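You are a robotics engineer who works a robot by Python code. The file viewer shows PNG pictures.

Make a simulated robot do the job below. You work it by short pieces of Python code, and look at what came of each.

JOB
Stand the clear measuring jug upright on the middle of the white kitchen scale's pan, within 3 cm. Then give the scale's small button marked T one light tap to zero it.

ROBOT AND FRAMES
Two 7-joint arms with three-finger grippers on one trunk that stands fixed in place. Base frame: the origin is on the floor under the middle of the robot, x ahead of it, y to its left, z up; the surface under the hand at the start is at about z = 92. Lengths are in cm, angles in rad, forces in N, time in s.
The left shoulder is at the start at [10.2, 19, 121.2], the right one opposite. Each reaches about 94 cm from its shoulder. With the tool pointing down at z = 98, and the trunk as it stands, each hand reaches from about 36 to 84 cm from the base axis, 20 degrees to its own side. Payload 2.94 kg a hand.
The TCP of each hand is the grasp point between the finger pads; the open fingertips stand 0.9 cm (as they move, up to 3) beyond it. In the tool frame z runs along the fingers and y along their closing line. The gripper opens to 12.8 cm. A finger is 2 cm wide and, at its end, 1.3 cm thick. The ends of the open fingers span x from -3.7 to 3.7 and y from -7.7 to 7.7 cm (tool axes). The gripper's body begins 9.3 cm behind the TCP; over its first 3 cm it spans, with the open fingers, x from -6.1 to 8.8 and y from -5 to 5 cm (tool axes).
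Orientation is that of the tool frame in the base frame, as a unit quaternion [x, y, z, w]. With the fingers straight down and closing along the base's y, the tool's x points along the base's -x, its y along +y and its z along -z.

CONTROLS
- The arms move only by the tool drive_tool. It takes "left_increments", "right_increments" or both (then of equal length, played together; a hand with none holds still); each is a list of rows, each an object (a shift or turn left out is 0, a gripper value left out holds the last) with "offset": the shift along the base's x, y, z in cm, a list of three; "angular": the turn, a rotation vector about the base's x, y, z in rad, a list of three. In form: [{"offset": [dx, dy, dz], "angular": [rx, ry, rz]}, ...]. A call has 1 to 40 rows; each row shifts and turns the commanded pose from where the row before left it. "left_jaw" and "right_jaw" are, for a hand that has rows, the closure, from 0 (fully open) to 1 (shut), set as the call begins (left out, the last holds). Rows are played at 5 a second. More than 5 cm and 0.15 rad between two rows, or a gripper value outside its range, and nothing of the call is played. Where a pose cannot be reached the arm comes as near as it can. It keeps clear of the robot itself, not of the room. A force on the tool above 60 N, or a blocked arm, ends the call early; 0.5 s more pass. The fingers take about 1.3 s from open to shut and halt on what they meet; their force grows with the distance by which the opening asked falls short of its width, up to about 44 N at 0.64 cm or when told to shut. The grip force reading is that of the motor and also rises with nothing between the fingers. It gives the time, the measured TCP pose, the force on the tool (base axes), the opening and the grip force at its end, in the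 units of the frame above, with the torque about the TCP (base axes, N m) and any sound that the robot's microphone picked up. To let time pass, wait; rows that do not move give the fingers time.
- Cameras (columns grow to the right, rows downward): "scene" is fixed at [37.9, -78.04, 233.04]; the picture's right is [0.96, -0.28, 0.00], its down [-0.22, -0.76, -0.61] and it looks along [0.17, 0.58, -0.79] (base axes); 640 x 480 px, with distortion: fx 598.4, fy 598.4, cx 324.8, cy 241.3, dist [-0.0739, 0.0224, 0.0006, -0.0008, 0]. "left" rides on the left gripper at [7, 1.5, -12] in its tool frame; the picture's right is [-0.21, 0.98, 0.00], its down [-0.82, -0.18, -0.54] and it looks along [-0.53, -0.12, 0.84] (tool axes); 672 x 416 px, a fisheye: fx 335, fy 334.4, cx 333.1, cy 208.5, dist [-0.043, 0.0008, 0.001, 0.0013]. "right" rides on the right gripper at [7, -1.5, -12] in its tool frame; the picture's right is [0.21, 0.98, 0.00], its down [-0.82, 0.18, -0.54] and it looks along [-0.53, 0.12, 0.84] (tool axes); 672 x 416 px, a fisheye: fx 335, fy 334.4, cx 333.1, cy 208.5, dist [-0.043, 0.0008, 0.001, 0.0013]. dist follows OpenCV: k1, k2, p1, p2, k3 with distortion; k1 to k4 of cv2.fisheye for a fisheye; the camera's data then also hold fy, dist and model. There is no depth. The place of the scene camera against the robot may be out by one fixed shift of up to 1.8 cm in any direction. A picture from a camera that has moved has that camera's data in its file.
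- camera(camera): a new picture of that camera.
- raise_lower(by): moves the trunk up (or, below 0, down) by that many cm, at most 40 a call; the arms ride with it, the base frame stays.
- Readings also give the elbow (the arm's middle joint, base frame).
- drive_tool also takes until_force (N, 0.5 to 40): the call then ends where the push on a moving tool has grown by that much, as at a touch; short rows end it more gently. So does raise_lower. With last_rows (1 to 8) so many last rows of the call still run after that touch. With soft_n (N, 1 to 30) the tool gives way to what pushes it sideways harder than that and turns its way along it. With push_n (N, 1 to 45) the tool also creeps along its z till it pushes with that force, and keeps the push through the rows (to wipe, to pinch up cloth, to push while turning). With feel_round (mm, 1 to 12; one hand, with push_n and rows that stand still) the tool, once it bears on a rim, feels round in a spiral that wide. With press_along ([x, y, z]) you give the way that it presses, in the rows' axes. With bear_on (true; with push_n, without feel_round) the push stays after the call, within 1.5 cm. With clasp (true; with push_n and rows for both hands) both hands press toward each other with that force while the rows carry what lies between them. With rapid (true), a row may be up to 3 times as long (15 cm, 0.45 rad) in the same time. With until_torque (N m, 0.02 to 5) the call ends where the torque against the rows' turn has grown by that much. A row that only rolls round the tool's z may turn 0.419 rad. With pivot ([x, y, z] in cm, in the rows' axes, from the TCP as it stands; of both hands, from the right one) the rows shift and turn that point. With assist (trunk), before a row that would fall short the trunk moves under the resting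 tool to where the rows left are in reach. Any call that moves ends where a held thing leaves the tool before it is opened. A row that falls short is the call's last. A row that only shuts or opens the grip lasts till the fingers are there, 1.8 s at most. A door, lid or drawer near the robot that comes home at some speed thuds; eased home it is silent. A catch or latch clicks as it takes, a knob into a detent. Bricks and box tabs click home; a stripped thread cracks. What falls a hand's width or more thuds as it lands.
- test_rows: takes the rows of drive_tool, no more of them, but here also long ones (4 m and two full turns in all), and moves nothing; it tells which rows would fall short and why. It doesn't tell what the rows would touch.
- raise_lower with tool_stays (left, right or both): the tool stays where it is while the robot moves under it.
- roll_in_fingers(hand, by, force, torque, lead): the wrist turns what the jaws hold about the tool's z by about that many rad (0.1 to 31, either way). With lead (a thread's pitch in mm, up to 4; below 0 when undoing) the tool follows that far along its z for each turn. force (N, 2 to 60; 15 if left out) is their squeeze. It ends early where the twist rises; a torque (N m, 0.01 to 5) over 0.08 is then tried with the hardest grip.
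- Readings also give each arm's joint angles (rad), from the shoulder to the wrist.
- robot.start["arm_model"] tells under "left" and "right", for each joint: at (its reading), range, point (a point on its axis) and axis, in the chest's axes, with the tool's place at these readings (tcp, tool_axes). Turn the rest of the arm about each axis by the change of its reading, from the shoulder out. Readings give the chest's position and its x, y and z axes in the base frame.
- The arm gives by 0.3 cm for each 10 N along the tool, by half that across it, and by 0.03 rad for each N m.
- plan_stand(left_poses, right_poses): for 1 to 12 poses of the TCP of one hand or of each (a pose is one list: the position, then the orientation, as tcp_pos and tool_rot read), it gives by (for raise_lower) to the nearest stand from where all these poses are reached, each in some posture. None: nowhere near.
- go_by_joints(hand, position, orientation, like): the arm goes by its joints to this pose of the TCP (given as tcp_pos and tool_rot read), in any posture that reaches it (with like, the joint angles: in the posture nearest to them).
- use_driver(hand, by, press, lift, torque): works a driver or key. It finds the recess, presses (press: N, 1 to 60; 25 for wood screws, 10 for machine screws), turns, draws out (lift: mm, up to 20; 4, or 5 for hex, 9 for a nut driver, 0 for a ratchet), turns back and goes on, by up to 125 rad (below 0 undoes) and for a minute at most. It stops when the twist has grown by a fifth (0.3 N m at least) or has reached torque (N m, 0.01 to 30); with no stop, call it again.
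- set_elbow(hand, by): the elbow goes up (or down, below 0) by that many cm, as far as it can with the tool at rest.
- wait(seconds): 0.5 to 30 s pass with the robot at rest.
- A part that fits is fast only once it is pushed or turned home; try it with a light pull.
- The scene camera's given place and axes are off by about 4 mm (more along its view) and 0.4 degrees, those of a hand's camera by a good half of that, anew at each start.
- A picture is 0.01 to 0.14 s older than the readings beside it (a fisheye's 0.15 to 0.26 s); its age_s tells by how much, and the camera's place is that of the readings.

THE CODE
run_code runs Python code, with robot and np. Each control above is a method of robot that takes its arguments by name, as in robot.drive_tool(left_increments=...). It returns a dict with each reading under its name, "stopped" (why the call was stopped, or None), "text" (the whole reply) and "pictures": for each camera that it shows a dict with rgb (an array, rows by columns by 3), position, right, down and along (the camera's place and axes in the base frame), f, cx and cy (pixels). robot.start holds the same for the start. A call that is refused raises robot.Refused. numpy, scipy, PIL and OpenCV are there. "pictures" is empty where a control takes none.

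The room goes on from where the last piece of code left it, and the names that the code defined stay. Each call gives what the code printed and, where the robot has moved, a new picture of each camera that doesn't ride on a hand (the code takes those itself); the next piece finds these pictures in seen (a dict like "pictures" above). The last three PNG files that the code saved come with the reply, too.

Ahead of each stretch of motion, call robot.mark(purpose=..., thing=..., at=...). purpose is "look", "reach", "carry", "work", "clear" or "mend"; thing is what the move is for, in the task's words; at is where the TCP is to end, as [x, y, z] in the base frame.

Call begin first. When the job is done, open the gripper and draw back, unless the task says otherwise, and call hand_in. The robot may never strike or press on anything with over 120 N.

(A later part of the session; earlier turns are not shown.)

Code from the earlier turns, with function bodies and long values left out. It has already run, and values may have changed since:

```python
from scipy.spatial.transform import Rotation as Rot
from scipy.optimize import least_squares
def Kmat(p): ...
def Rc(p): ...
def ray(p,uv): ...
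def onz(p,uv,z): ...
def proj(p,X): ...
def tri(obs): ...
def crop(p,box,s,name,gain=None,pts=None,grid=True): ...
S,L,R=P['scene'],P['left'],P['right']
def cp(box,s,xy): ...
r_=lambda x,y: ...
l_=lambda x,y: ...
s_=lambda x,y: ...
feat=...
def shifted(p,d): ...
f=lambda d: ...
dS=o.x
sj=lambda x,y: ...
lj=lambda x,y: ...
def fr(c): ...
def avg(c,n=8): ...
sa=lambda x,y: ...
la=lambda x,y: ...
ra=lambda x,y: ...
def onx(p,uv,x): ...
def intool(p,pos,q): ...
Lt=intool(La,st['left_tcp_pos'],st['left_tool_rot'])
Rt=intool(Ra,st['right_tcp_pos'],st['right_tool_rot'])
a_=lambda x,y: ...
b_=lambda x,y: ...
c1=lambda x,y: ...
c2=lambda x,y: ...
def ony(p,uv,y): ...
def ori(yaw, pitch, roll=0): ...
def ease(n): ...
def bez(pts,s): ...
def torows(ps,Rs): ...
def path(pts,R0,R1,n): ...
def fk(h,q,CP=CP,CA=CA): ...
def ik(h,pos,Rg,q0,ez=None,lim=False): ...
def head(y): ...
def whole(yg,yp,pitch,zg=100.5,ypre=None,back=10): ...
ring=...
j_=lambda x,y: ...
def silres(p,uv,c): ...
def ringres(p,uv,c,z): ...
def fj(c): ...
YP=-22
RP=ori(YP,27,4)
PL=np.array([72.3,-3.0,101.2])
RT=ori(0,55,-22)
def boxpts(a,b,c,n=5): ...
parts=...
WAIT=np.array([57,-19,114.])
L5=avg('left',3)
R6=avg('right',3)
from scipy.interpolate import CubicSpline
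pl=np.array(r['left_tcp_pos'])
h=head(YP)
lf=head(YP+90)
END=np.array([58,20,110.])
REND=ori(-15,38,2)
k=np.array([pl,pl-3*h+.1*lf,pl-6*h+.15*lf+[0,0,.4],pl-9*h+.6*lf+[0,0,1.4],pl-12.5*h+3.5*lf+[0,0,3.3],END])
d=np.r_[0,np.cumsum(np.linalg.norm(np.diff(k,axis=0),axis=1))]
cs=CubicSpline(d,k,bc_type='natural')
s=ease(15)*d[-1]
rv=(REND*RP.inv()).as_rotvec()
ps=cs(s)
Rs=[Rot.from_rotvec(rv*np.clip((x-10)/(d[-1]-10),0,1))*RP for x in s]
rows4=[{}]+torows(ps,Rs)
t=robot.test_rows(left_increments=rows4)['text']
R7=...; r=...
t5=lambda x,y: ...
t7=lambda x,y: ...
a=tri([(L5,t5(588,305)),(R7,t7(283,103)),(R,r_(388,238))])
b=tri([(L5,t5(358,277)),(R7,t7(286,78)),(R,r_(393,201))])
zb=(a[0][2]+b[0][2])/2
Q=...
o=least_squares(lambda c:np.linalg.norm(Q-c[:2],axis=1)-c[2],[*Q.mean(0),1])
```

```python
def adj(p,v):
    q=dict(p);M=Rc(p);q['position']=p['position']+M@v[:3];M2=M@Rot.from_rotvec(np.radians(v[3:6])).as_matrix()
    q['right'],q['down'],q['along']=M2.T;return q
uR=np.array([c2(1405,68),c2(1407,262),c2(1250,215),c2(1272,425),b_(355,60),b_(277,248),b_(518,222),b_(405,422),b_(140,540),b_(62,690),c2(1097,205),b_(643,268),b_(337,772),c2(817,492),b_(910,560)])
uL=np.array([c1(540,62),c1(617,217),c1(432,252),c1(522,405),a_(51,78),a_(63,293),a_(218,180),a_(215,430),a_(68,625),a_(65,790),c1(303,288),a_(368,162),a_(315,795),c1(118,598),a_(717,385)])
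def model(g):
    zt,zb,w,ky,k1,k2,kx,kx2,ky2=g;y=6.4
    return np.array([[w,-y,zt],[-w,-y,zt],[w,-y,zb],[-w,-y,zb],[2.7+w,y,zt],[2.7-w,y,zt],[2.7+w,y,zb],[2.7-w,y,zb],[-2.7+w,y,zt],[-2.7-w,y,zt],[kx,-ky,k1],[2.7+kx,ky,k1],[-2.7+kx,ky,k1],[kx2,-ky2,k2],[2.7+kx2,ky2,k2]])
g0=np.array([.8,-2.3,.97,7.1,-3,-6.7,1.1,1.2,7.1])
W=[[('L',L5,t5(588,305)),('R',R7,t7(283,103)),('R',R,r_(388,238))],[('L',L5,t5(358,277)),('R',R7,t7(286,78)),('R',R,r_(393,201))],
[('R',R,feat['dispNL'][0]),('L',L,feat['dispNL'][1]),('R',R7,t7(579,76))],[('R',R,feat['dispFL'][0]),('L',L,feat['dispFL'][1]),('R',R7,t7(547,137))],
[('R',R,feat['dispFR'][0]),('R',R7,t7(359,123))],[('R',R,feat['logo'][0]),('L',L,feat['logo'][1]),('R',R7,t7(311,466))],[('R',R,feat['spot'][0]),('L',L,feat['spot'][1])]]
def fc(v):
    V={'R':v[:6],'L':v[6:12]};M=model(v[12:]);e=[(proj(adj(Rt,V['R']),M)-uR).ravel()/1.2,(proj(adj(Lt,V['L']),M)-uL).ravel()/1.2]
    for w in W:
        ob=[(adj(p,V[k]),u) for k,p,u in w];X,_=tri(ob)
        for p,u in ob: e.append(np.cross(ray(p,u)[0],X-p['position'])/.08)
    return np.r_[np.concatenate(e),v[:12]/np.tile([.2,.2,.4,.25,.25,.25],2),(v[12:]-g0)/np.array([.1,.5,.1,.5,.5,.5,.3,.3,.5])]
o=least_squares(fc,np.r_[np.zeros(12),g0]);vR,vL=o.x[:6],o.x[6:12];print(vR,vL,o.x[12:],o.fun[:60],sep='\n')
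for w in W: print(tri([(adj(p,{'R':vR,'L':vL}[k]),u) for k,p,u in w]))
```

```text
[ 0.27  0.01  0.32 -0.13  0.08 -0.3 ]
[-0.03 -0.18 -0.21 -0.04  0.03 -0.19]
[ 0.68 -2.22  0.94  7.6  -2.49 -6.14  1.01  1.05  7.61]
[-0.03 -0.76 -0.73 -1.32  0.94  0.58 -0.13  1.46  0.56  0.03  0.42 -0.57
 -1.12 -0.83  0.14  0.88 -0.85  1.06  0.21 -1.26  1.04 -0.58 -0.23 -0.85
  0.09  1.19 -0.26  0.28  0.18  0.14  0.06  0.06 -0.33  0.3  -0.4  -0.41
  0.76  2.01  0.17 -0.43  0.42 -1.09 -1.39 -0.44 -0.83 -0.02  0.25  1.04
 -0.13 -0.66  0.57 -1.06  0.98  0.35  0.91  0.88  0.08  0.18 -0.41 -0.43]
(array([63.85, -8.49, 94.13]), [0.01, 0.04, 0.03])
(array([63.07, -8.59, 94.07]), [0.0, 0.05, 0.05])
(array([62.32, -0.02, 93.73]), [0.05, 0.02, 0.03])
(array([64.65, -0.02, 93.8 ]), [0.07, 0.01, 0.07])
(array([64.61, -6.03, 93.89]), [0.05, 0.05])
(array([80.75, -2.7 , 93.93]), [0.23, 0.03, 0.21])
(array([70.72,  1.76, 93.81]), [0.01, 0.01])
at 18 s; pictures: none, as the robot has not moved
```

```python
Tb=np.array([63.55,-8.55,94.1]);tip=np.array([.8,-7.15,.75]);Rm=RT.as_matrix();TT=Tb-Rm@tip;HOV=TT+[0,0,1.5]
cp_=[WAIT,np.array([57.5,-6,109.]),np.array([61,-1.5,104.]),HOV]
worst={}
for s in np.linspace(0,1,40):
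    for k,v in parts.items():
        X=bez(cp_,s)+v@Rm.T;X=X[X[:,2]<111]
        if len(X): worst[k]=min(worst.get(k,99),(np.hypot(X[:,0]-72.5,X[:,1]+3.2)-np.minimum(6.1,5+.07*(X[:,2]-93.8))).min())
print(worst,TT)
rows5=path(cp_,RT,RT,13)
t=robot.test_rows(right_increments=rows5+[{'offset':[0,0,-2]}])['text'];print(t)
if t.startswith('every') and min(worst.values())>2:
    robot.mark(purpose='reach',thing="scale's small button marked T",at=TT.tolist())
    r=robot.drive_tool(right_increments=rows5);print(r['text'])
    R8=adj(avg('right',4),vR)
    tp=np.array(r['right_tcp_pos'])+Rot.from_quat(r['right_tool_rot']).apply(tip);print('tip',tp)
    crop(R8,(110,70,250,210),7,'a.png',pts=proj(R8,[Tb,tp]+[tp-[0,0,z] for z in np.arange(.25,tp[2]-94.05,.25)]))
    crop(R8,(0,0,672,416),2,'b.png',grid=False)
    L8=adj(avg('left',3),vL);crop(L8,(0,0,336,300),3,'c.png',grid=False,pts=proj(L8,[Tb,tp]))
```

```text
{'thumb': np.float64(3.7148285182037126), 'fingers': np.float64(2.508044578347058), 'body': np.float64(2.9642812602796873)} [63.78 -2.32 97.77]
every row is in reach
clock: 20.7
left_tcp_pos: [58.02, 19.9, 110.16]
left_tool_rot: [0.108, 0.893, -0.073, 0.431]
left_force: [-0.9, 0.2, -0.3]
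left_ft_torque: [0.0, 0.0, 0.0]
left_width: 12.79
left_grip_force: 0.0
left_joint angles: [1.396, 1.749, -0.785, 2.403, -2.157, 0.92, -2.009]
left_elbow: [21.37, 53.51, 126.96]
right_tcp_pos: [63.73, -2.28, 99.13]
right_tool_rot: [0.056, 0.937, 0.18, 0.293]
right_force: [0.3, -0.5, 0.4]
right_ft_torque: [0.02, 0.0, -0.04]
right_width: 12.78
right_grip_force: 0.1
right_joint angles: [1.548, 1.061, -0.976, 2.059, -2.239, 1.206, -1.642]
right_elbow: [38.68, -41.18, 113.94]
right joints allow a turn about the tool's z of: [5.411, -0.349]
trunk travel left (down, up): [-41.3, 13.4]
chest position: [5.44, 0.02, 120.37]
chest axes: [[0.8837, 0.0, -0.4681], [0.0, 1.0, 0.0], [0.4681, 0.0, 0.8837]]
tip [63.5  -8.52 95.49]
at 21 s; pictures: scene, a.png, b.png, c.png
```

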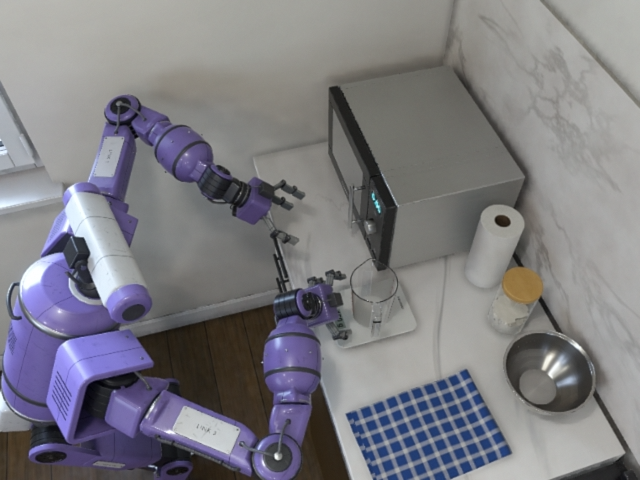

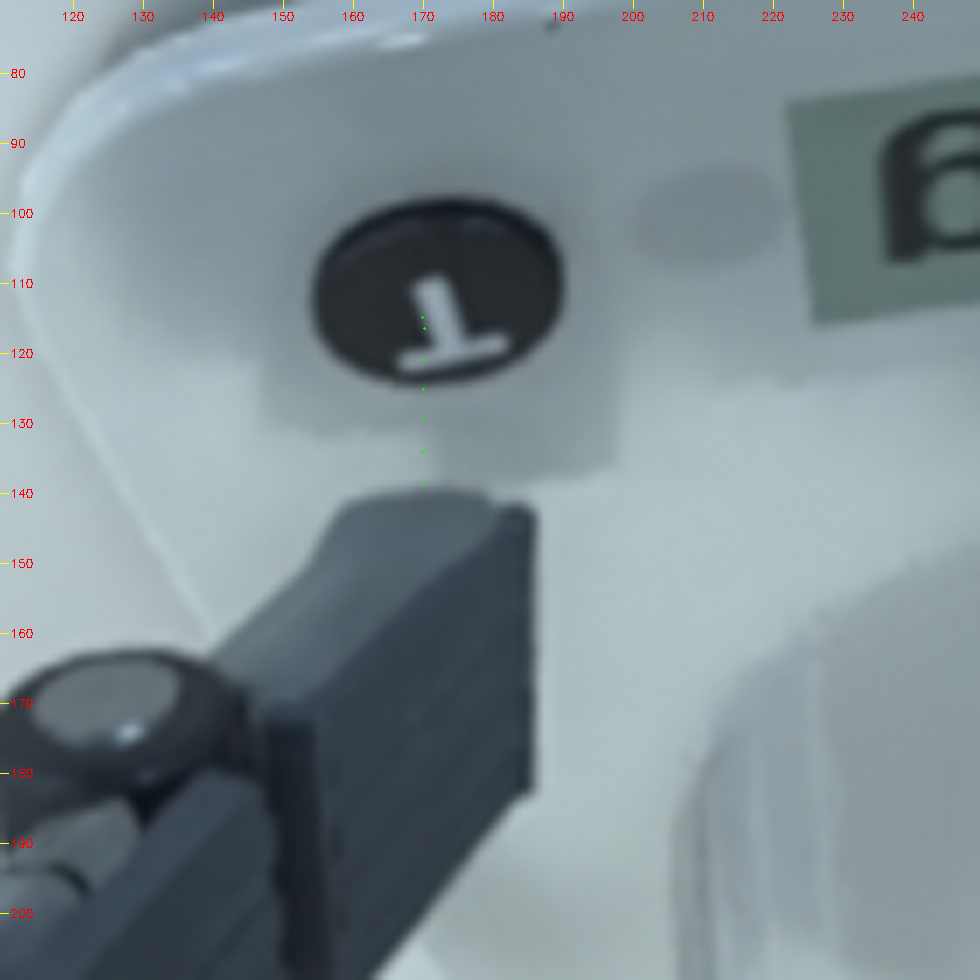

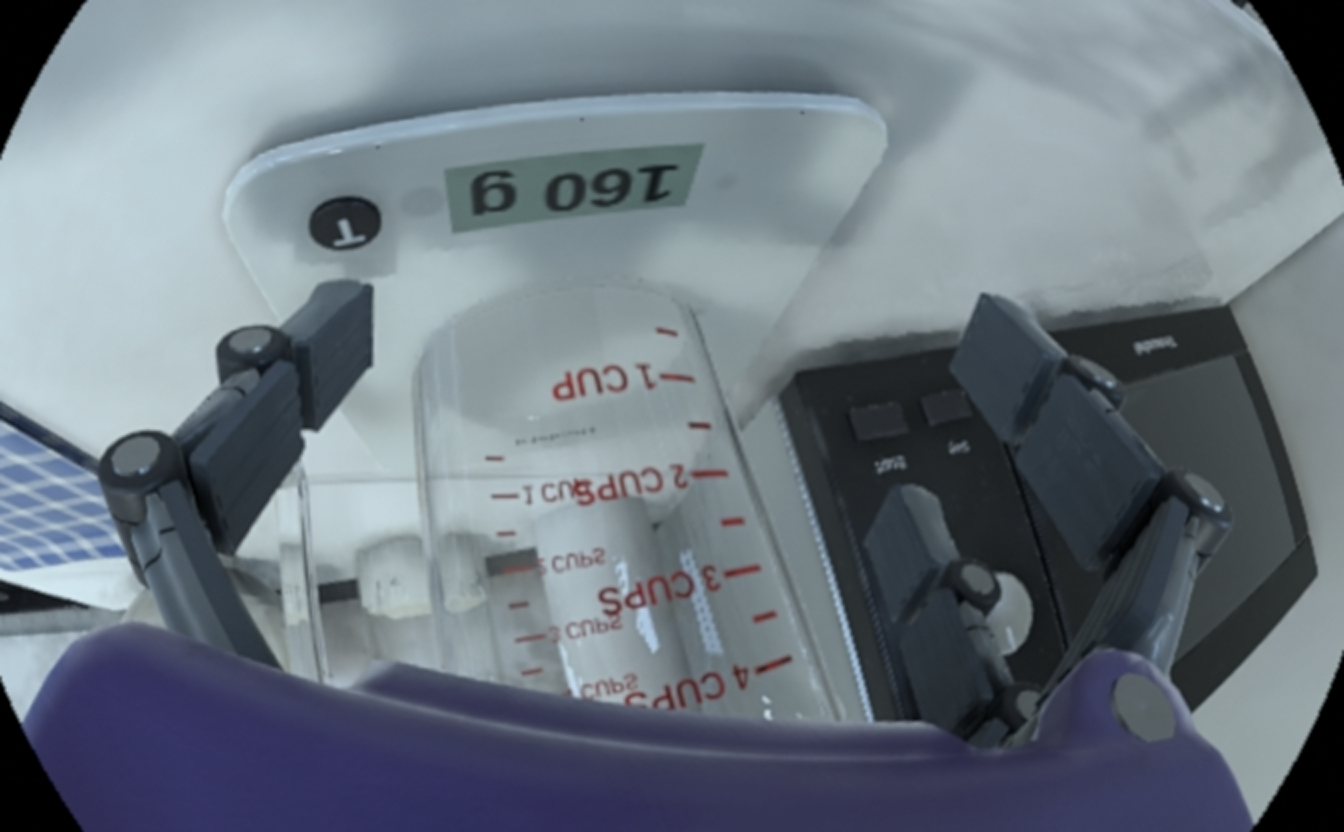

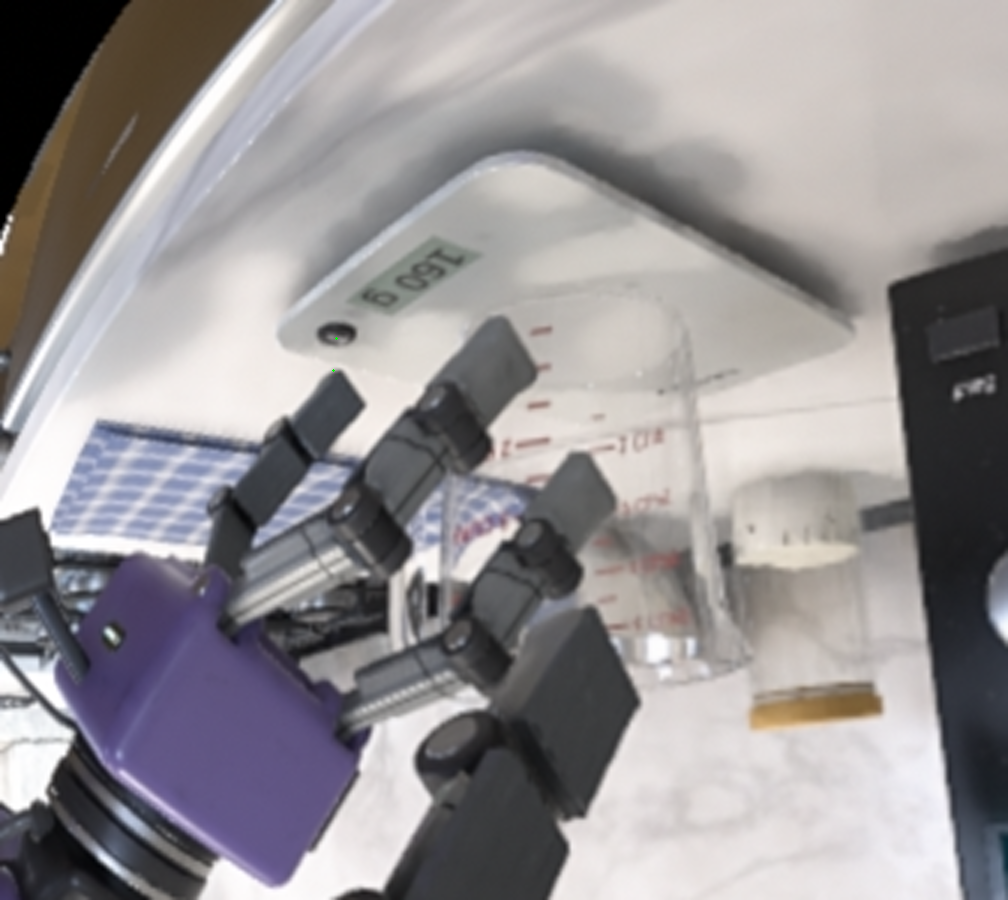

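```python
robot.mark(purpose='work',thing="scale's small button marked T",at=TT.tolist())
rows=[{'offset':[-.04,.04,-.4]}]*2+[{'offset':[0,0,-.25]}]+[{'offset':[0,0,-.11]}]*11+[{'offset':[0,0,.8]},{'offset':[-.2,0,1.0]},{'offset':[-.3,0,.7]}]
r=robot.drive_tool(right_increments=rows,until_force=3.2,last_rows=3);print(r['text'])
R9=adj(avg('right',2),vR);crop(R9,(0,0,672,416),2,'b.png',grid=False)
```

```text
clock: 24.4
left_tcp_pos: [58.02, 19.91, 110.16]
left_tool_rot: [0.108, 0.893, -0.073, 0.431]
left_force: [-0.2, 1.2, 0.1]
left_ft_torque: [0.01, -0.02, 0.01]
left_width: 12.79
left_grip_force: 0.0
left_joint angles: [1.396, 1.749, -0.785, 2.403, -2.157, 0.92, -2.009]
left_elbow: [21.37, 53.51, 126.96]
right_tcp_pos: [63.16, -2.29, 100.25]
right_tool_rot: [0.057, 0.937, 0.18, 0.293]
right_force: [0.0, 1.2, 0.3]
right_ft_torque: [-0.01, -0.03, -0.02]
right_width: 12.78
right_grip_force: 0.1
right_joint angles: [1.559, 1.07, -0.963, 2.084, -2.225, 1.229, -1.63]
right_elbow: [38.58, -41.03, 114.54]
right joints allow a turn about the tool's z of: [5.411, -0.349]
a touch in row 11; it went on from row 15
trunk travel left (down, up): [-41.2, 13.5]
chest position: [5.44, 0.02, 120.37]
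chest axes: [[0.8837, 0.0, -0.4681], [0.0, 1.0, 0.0], [0.4681, 0.0, 0.8837]]
heard: click
at 24 s; pictures: scene, b.png
```

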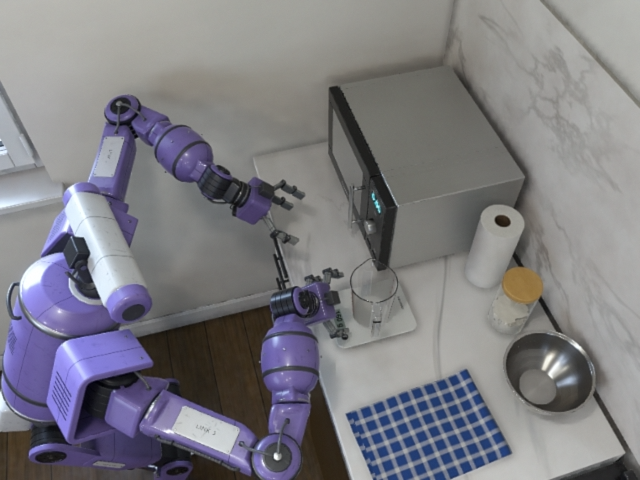

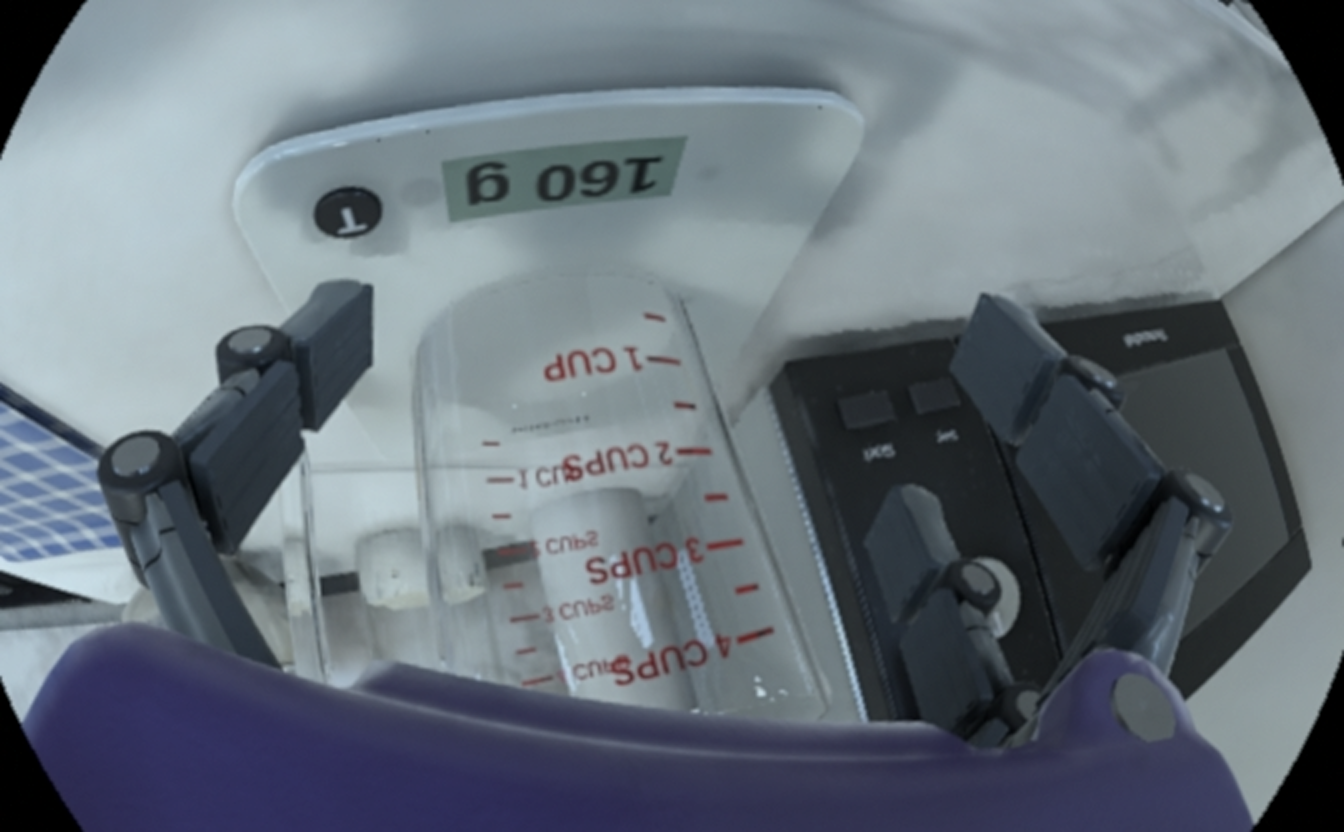

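```python
r=robot.wait(seconds=1.5);print(r['clock'],[l for l in r['text'].split('\n') if 'heard' in l])
R10=adj(avg('right',2),vR);crop(R10,(0,0,672,416),2,'b.png',grid=False)
```

```text
25.9 []
at 26 s; pictures: scene, b.png
```

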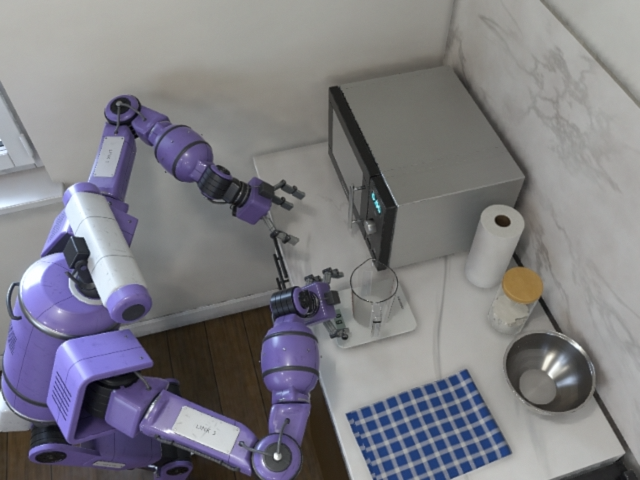

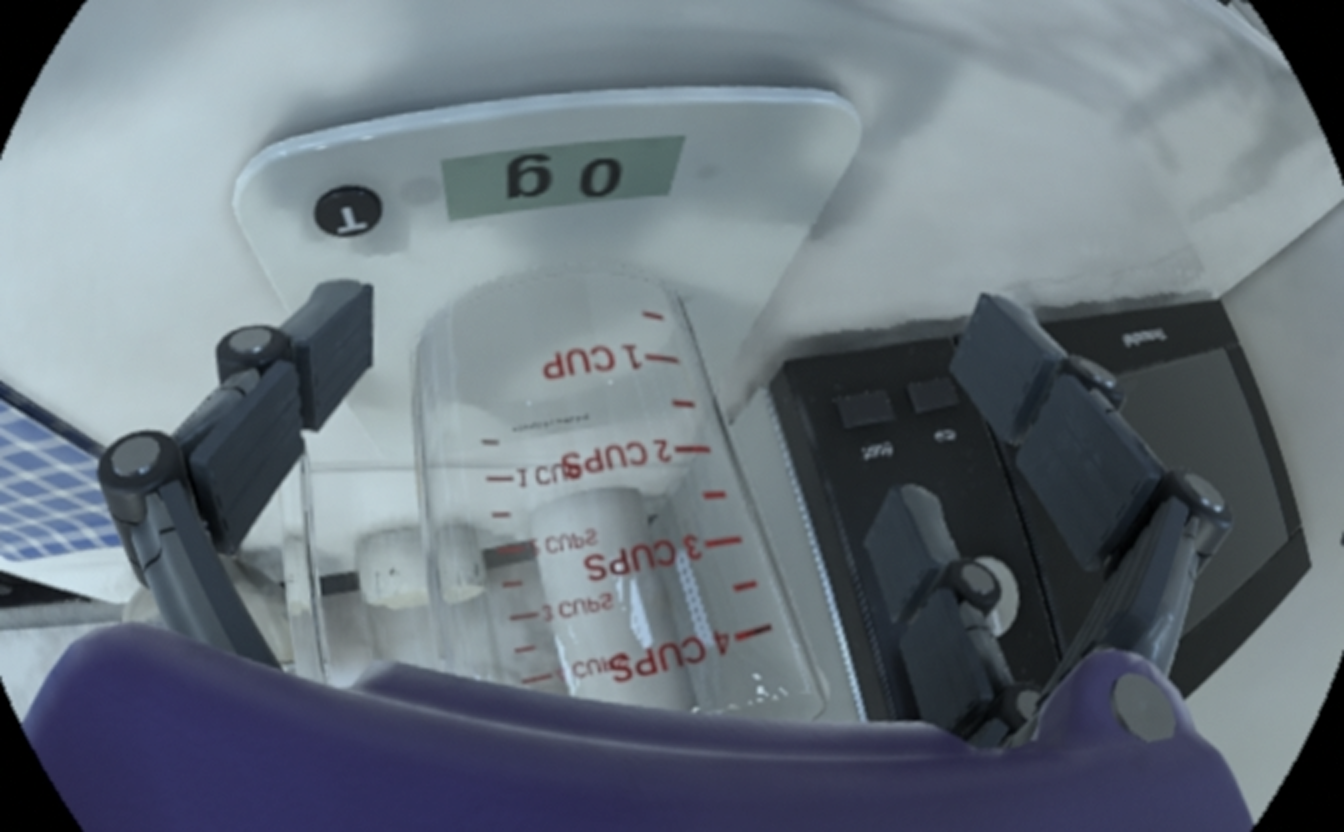

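```python
p=np.array(r['right_tcp_pos']);OUT=np.array([54.5,-10,112.])
rows=path([p,p+[-5,-1.5,5],OUT],RT,RT,9)
t=robot.test_rows(right_increments=rows)['text'];print(t)
if t.startswith('every'):
    robot.mark(purpose='clear',thing='white kitchen scale',at=OUT.tolist())
    r=robot.drive_tool(right_increments=rows);print(r['right_tcp_pos'],r['right_force'],r['stopped'])
    mid=np.r_[ring((72,-3.2),4.9,93.7),ring((72,-3.2),6,108.3)]
    R11=adj(avg('right',3),vR);crop(R11,(0,0,672,416),2,'a.png',grid=False,pts=proj(R11,mid))
    S8=shifted(avg('scene',3),dS);crop(S8,(300,240,430,360),7,'b.png',pts=proj(S8,mid))
```

```text
every row is in reach
[54.54, -9.87, 111.97] [-1.3, -0.5, 0.0] None
at 28 s; pictures: scene, a.png, b.png
```

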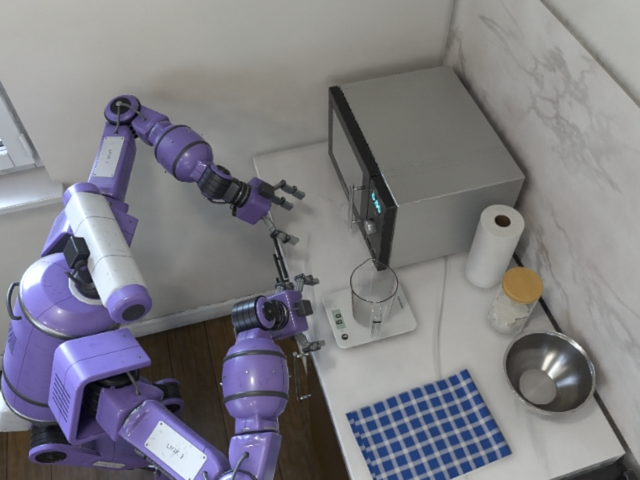

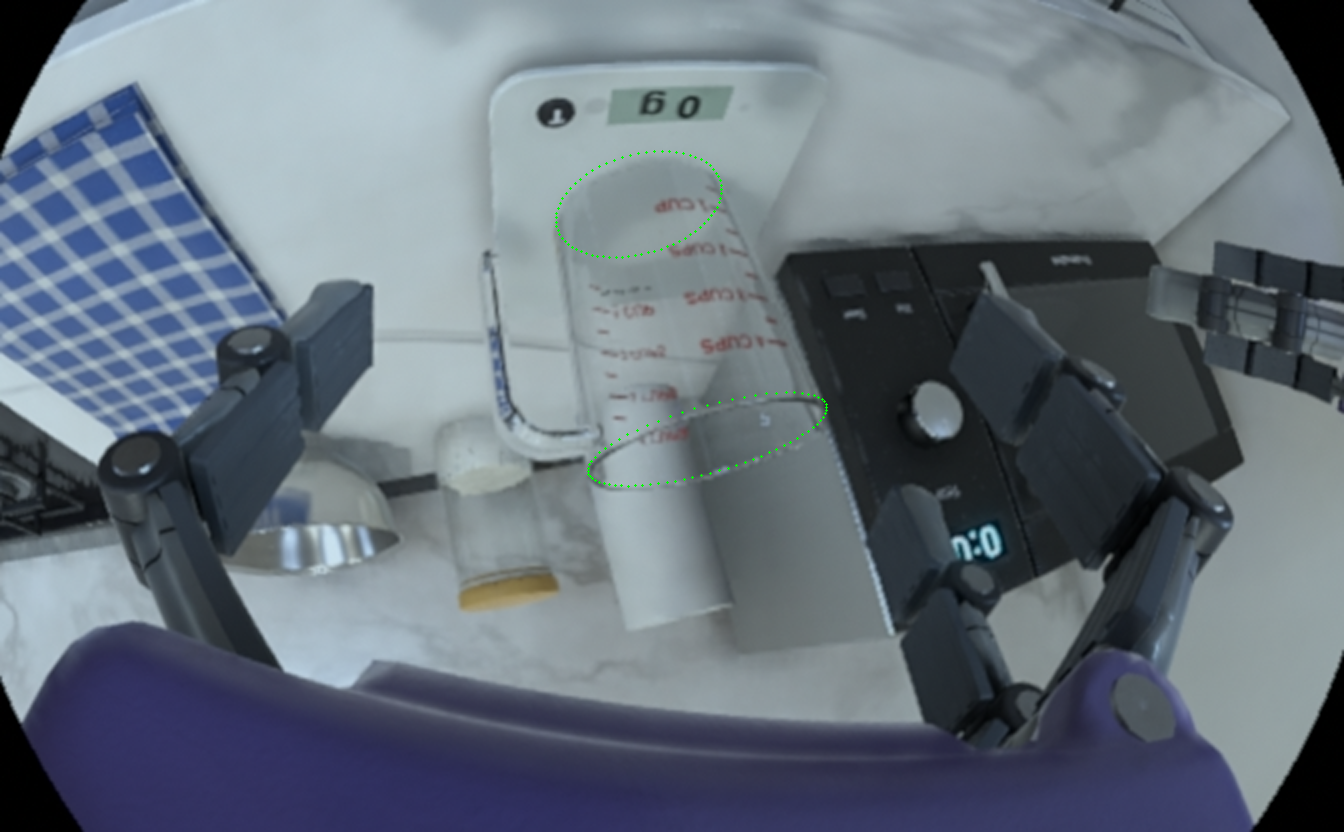

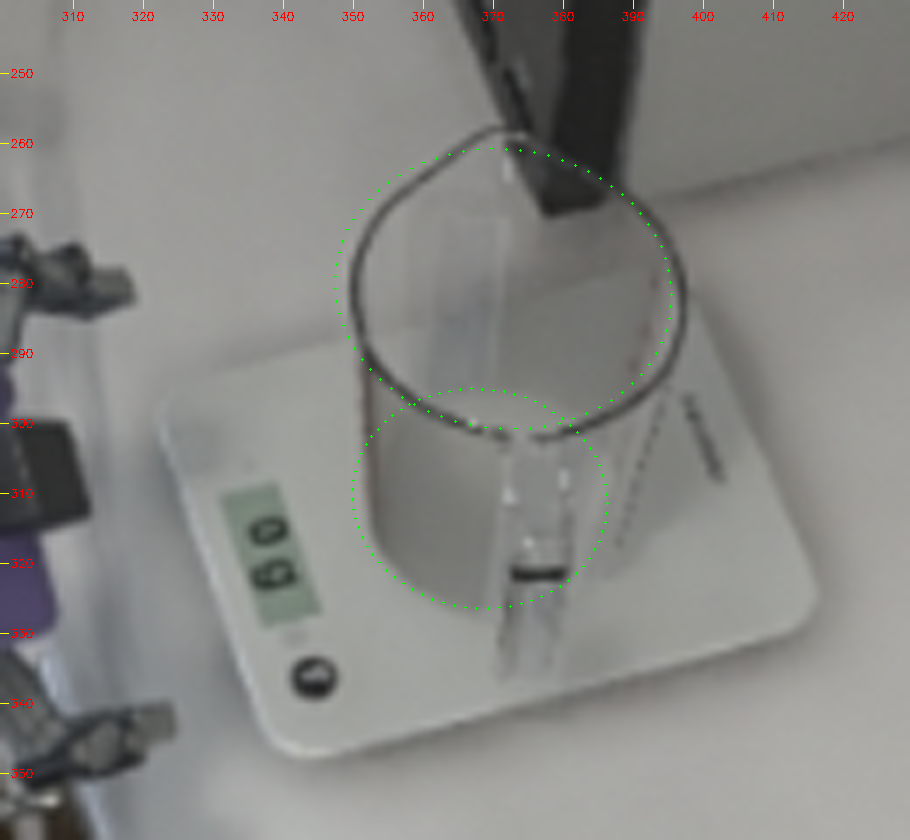

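Request:
hand_in()

```text
Handed in.
```

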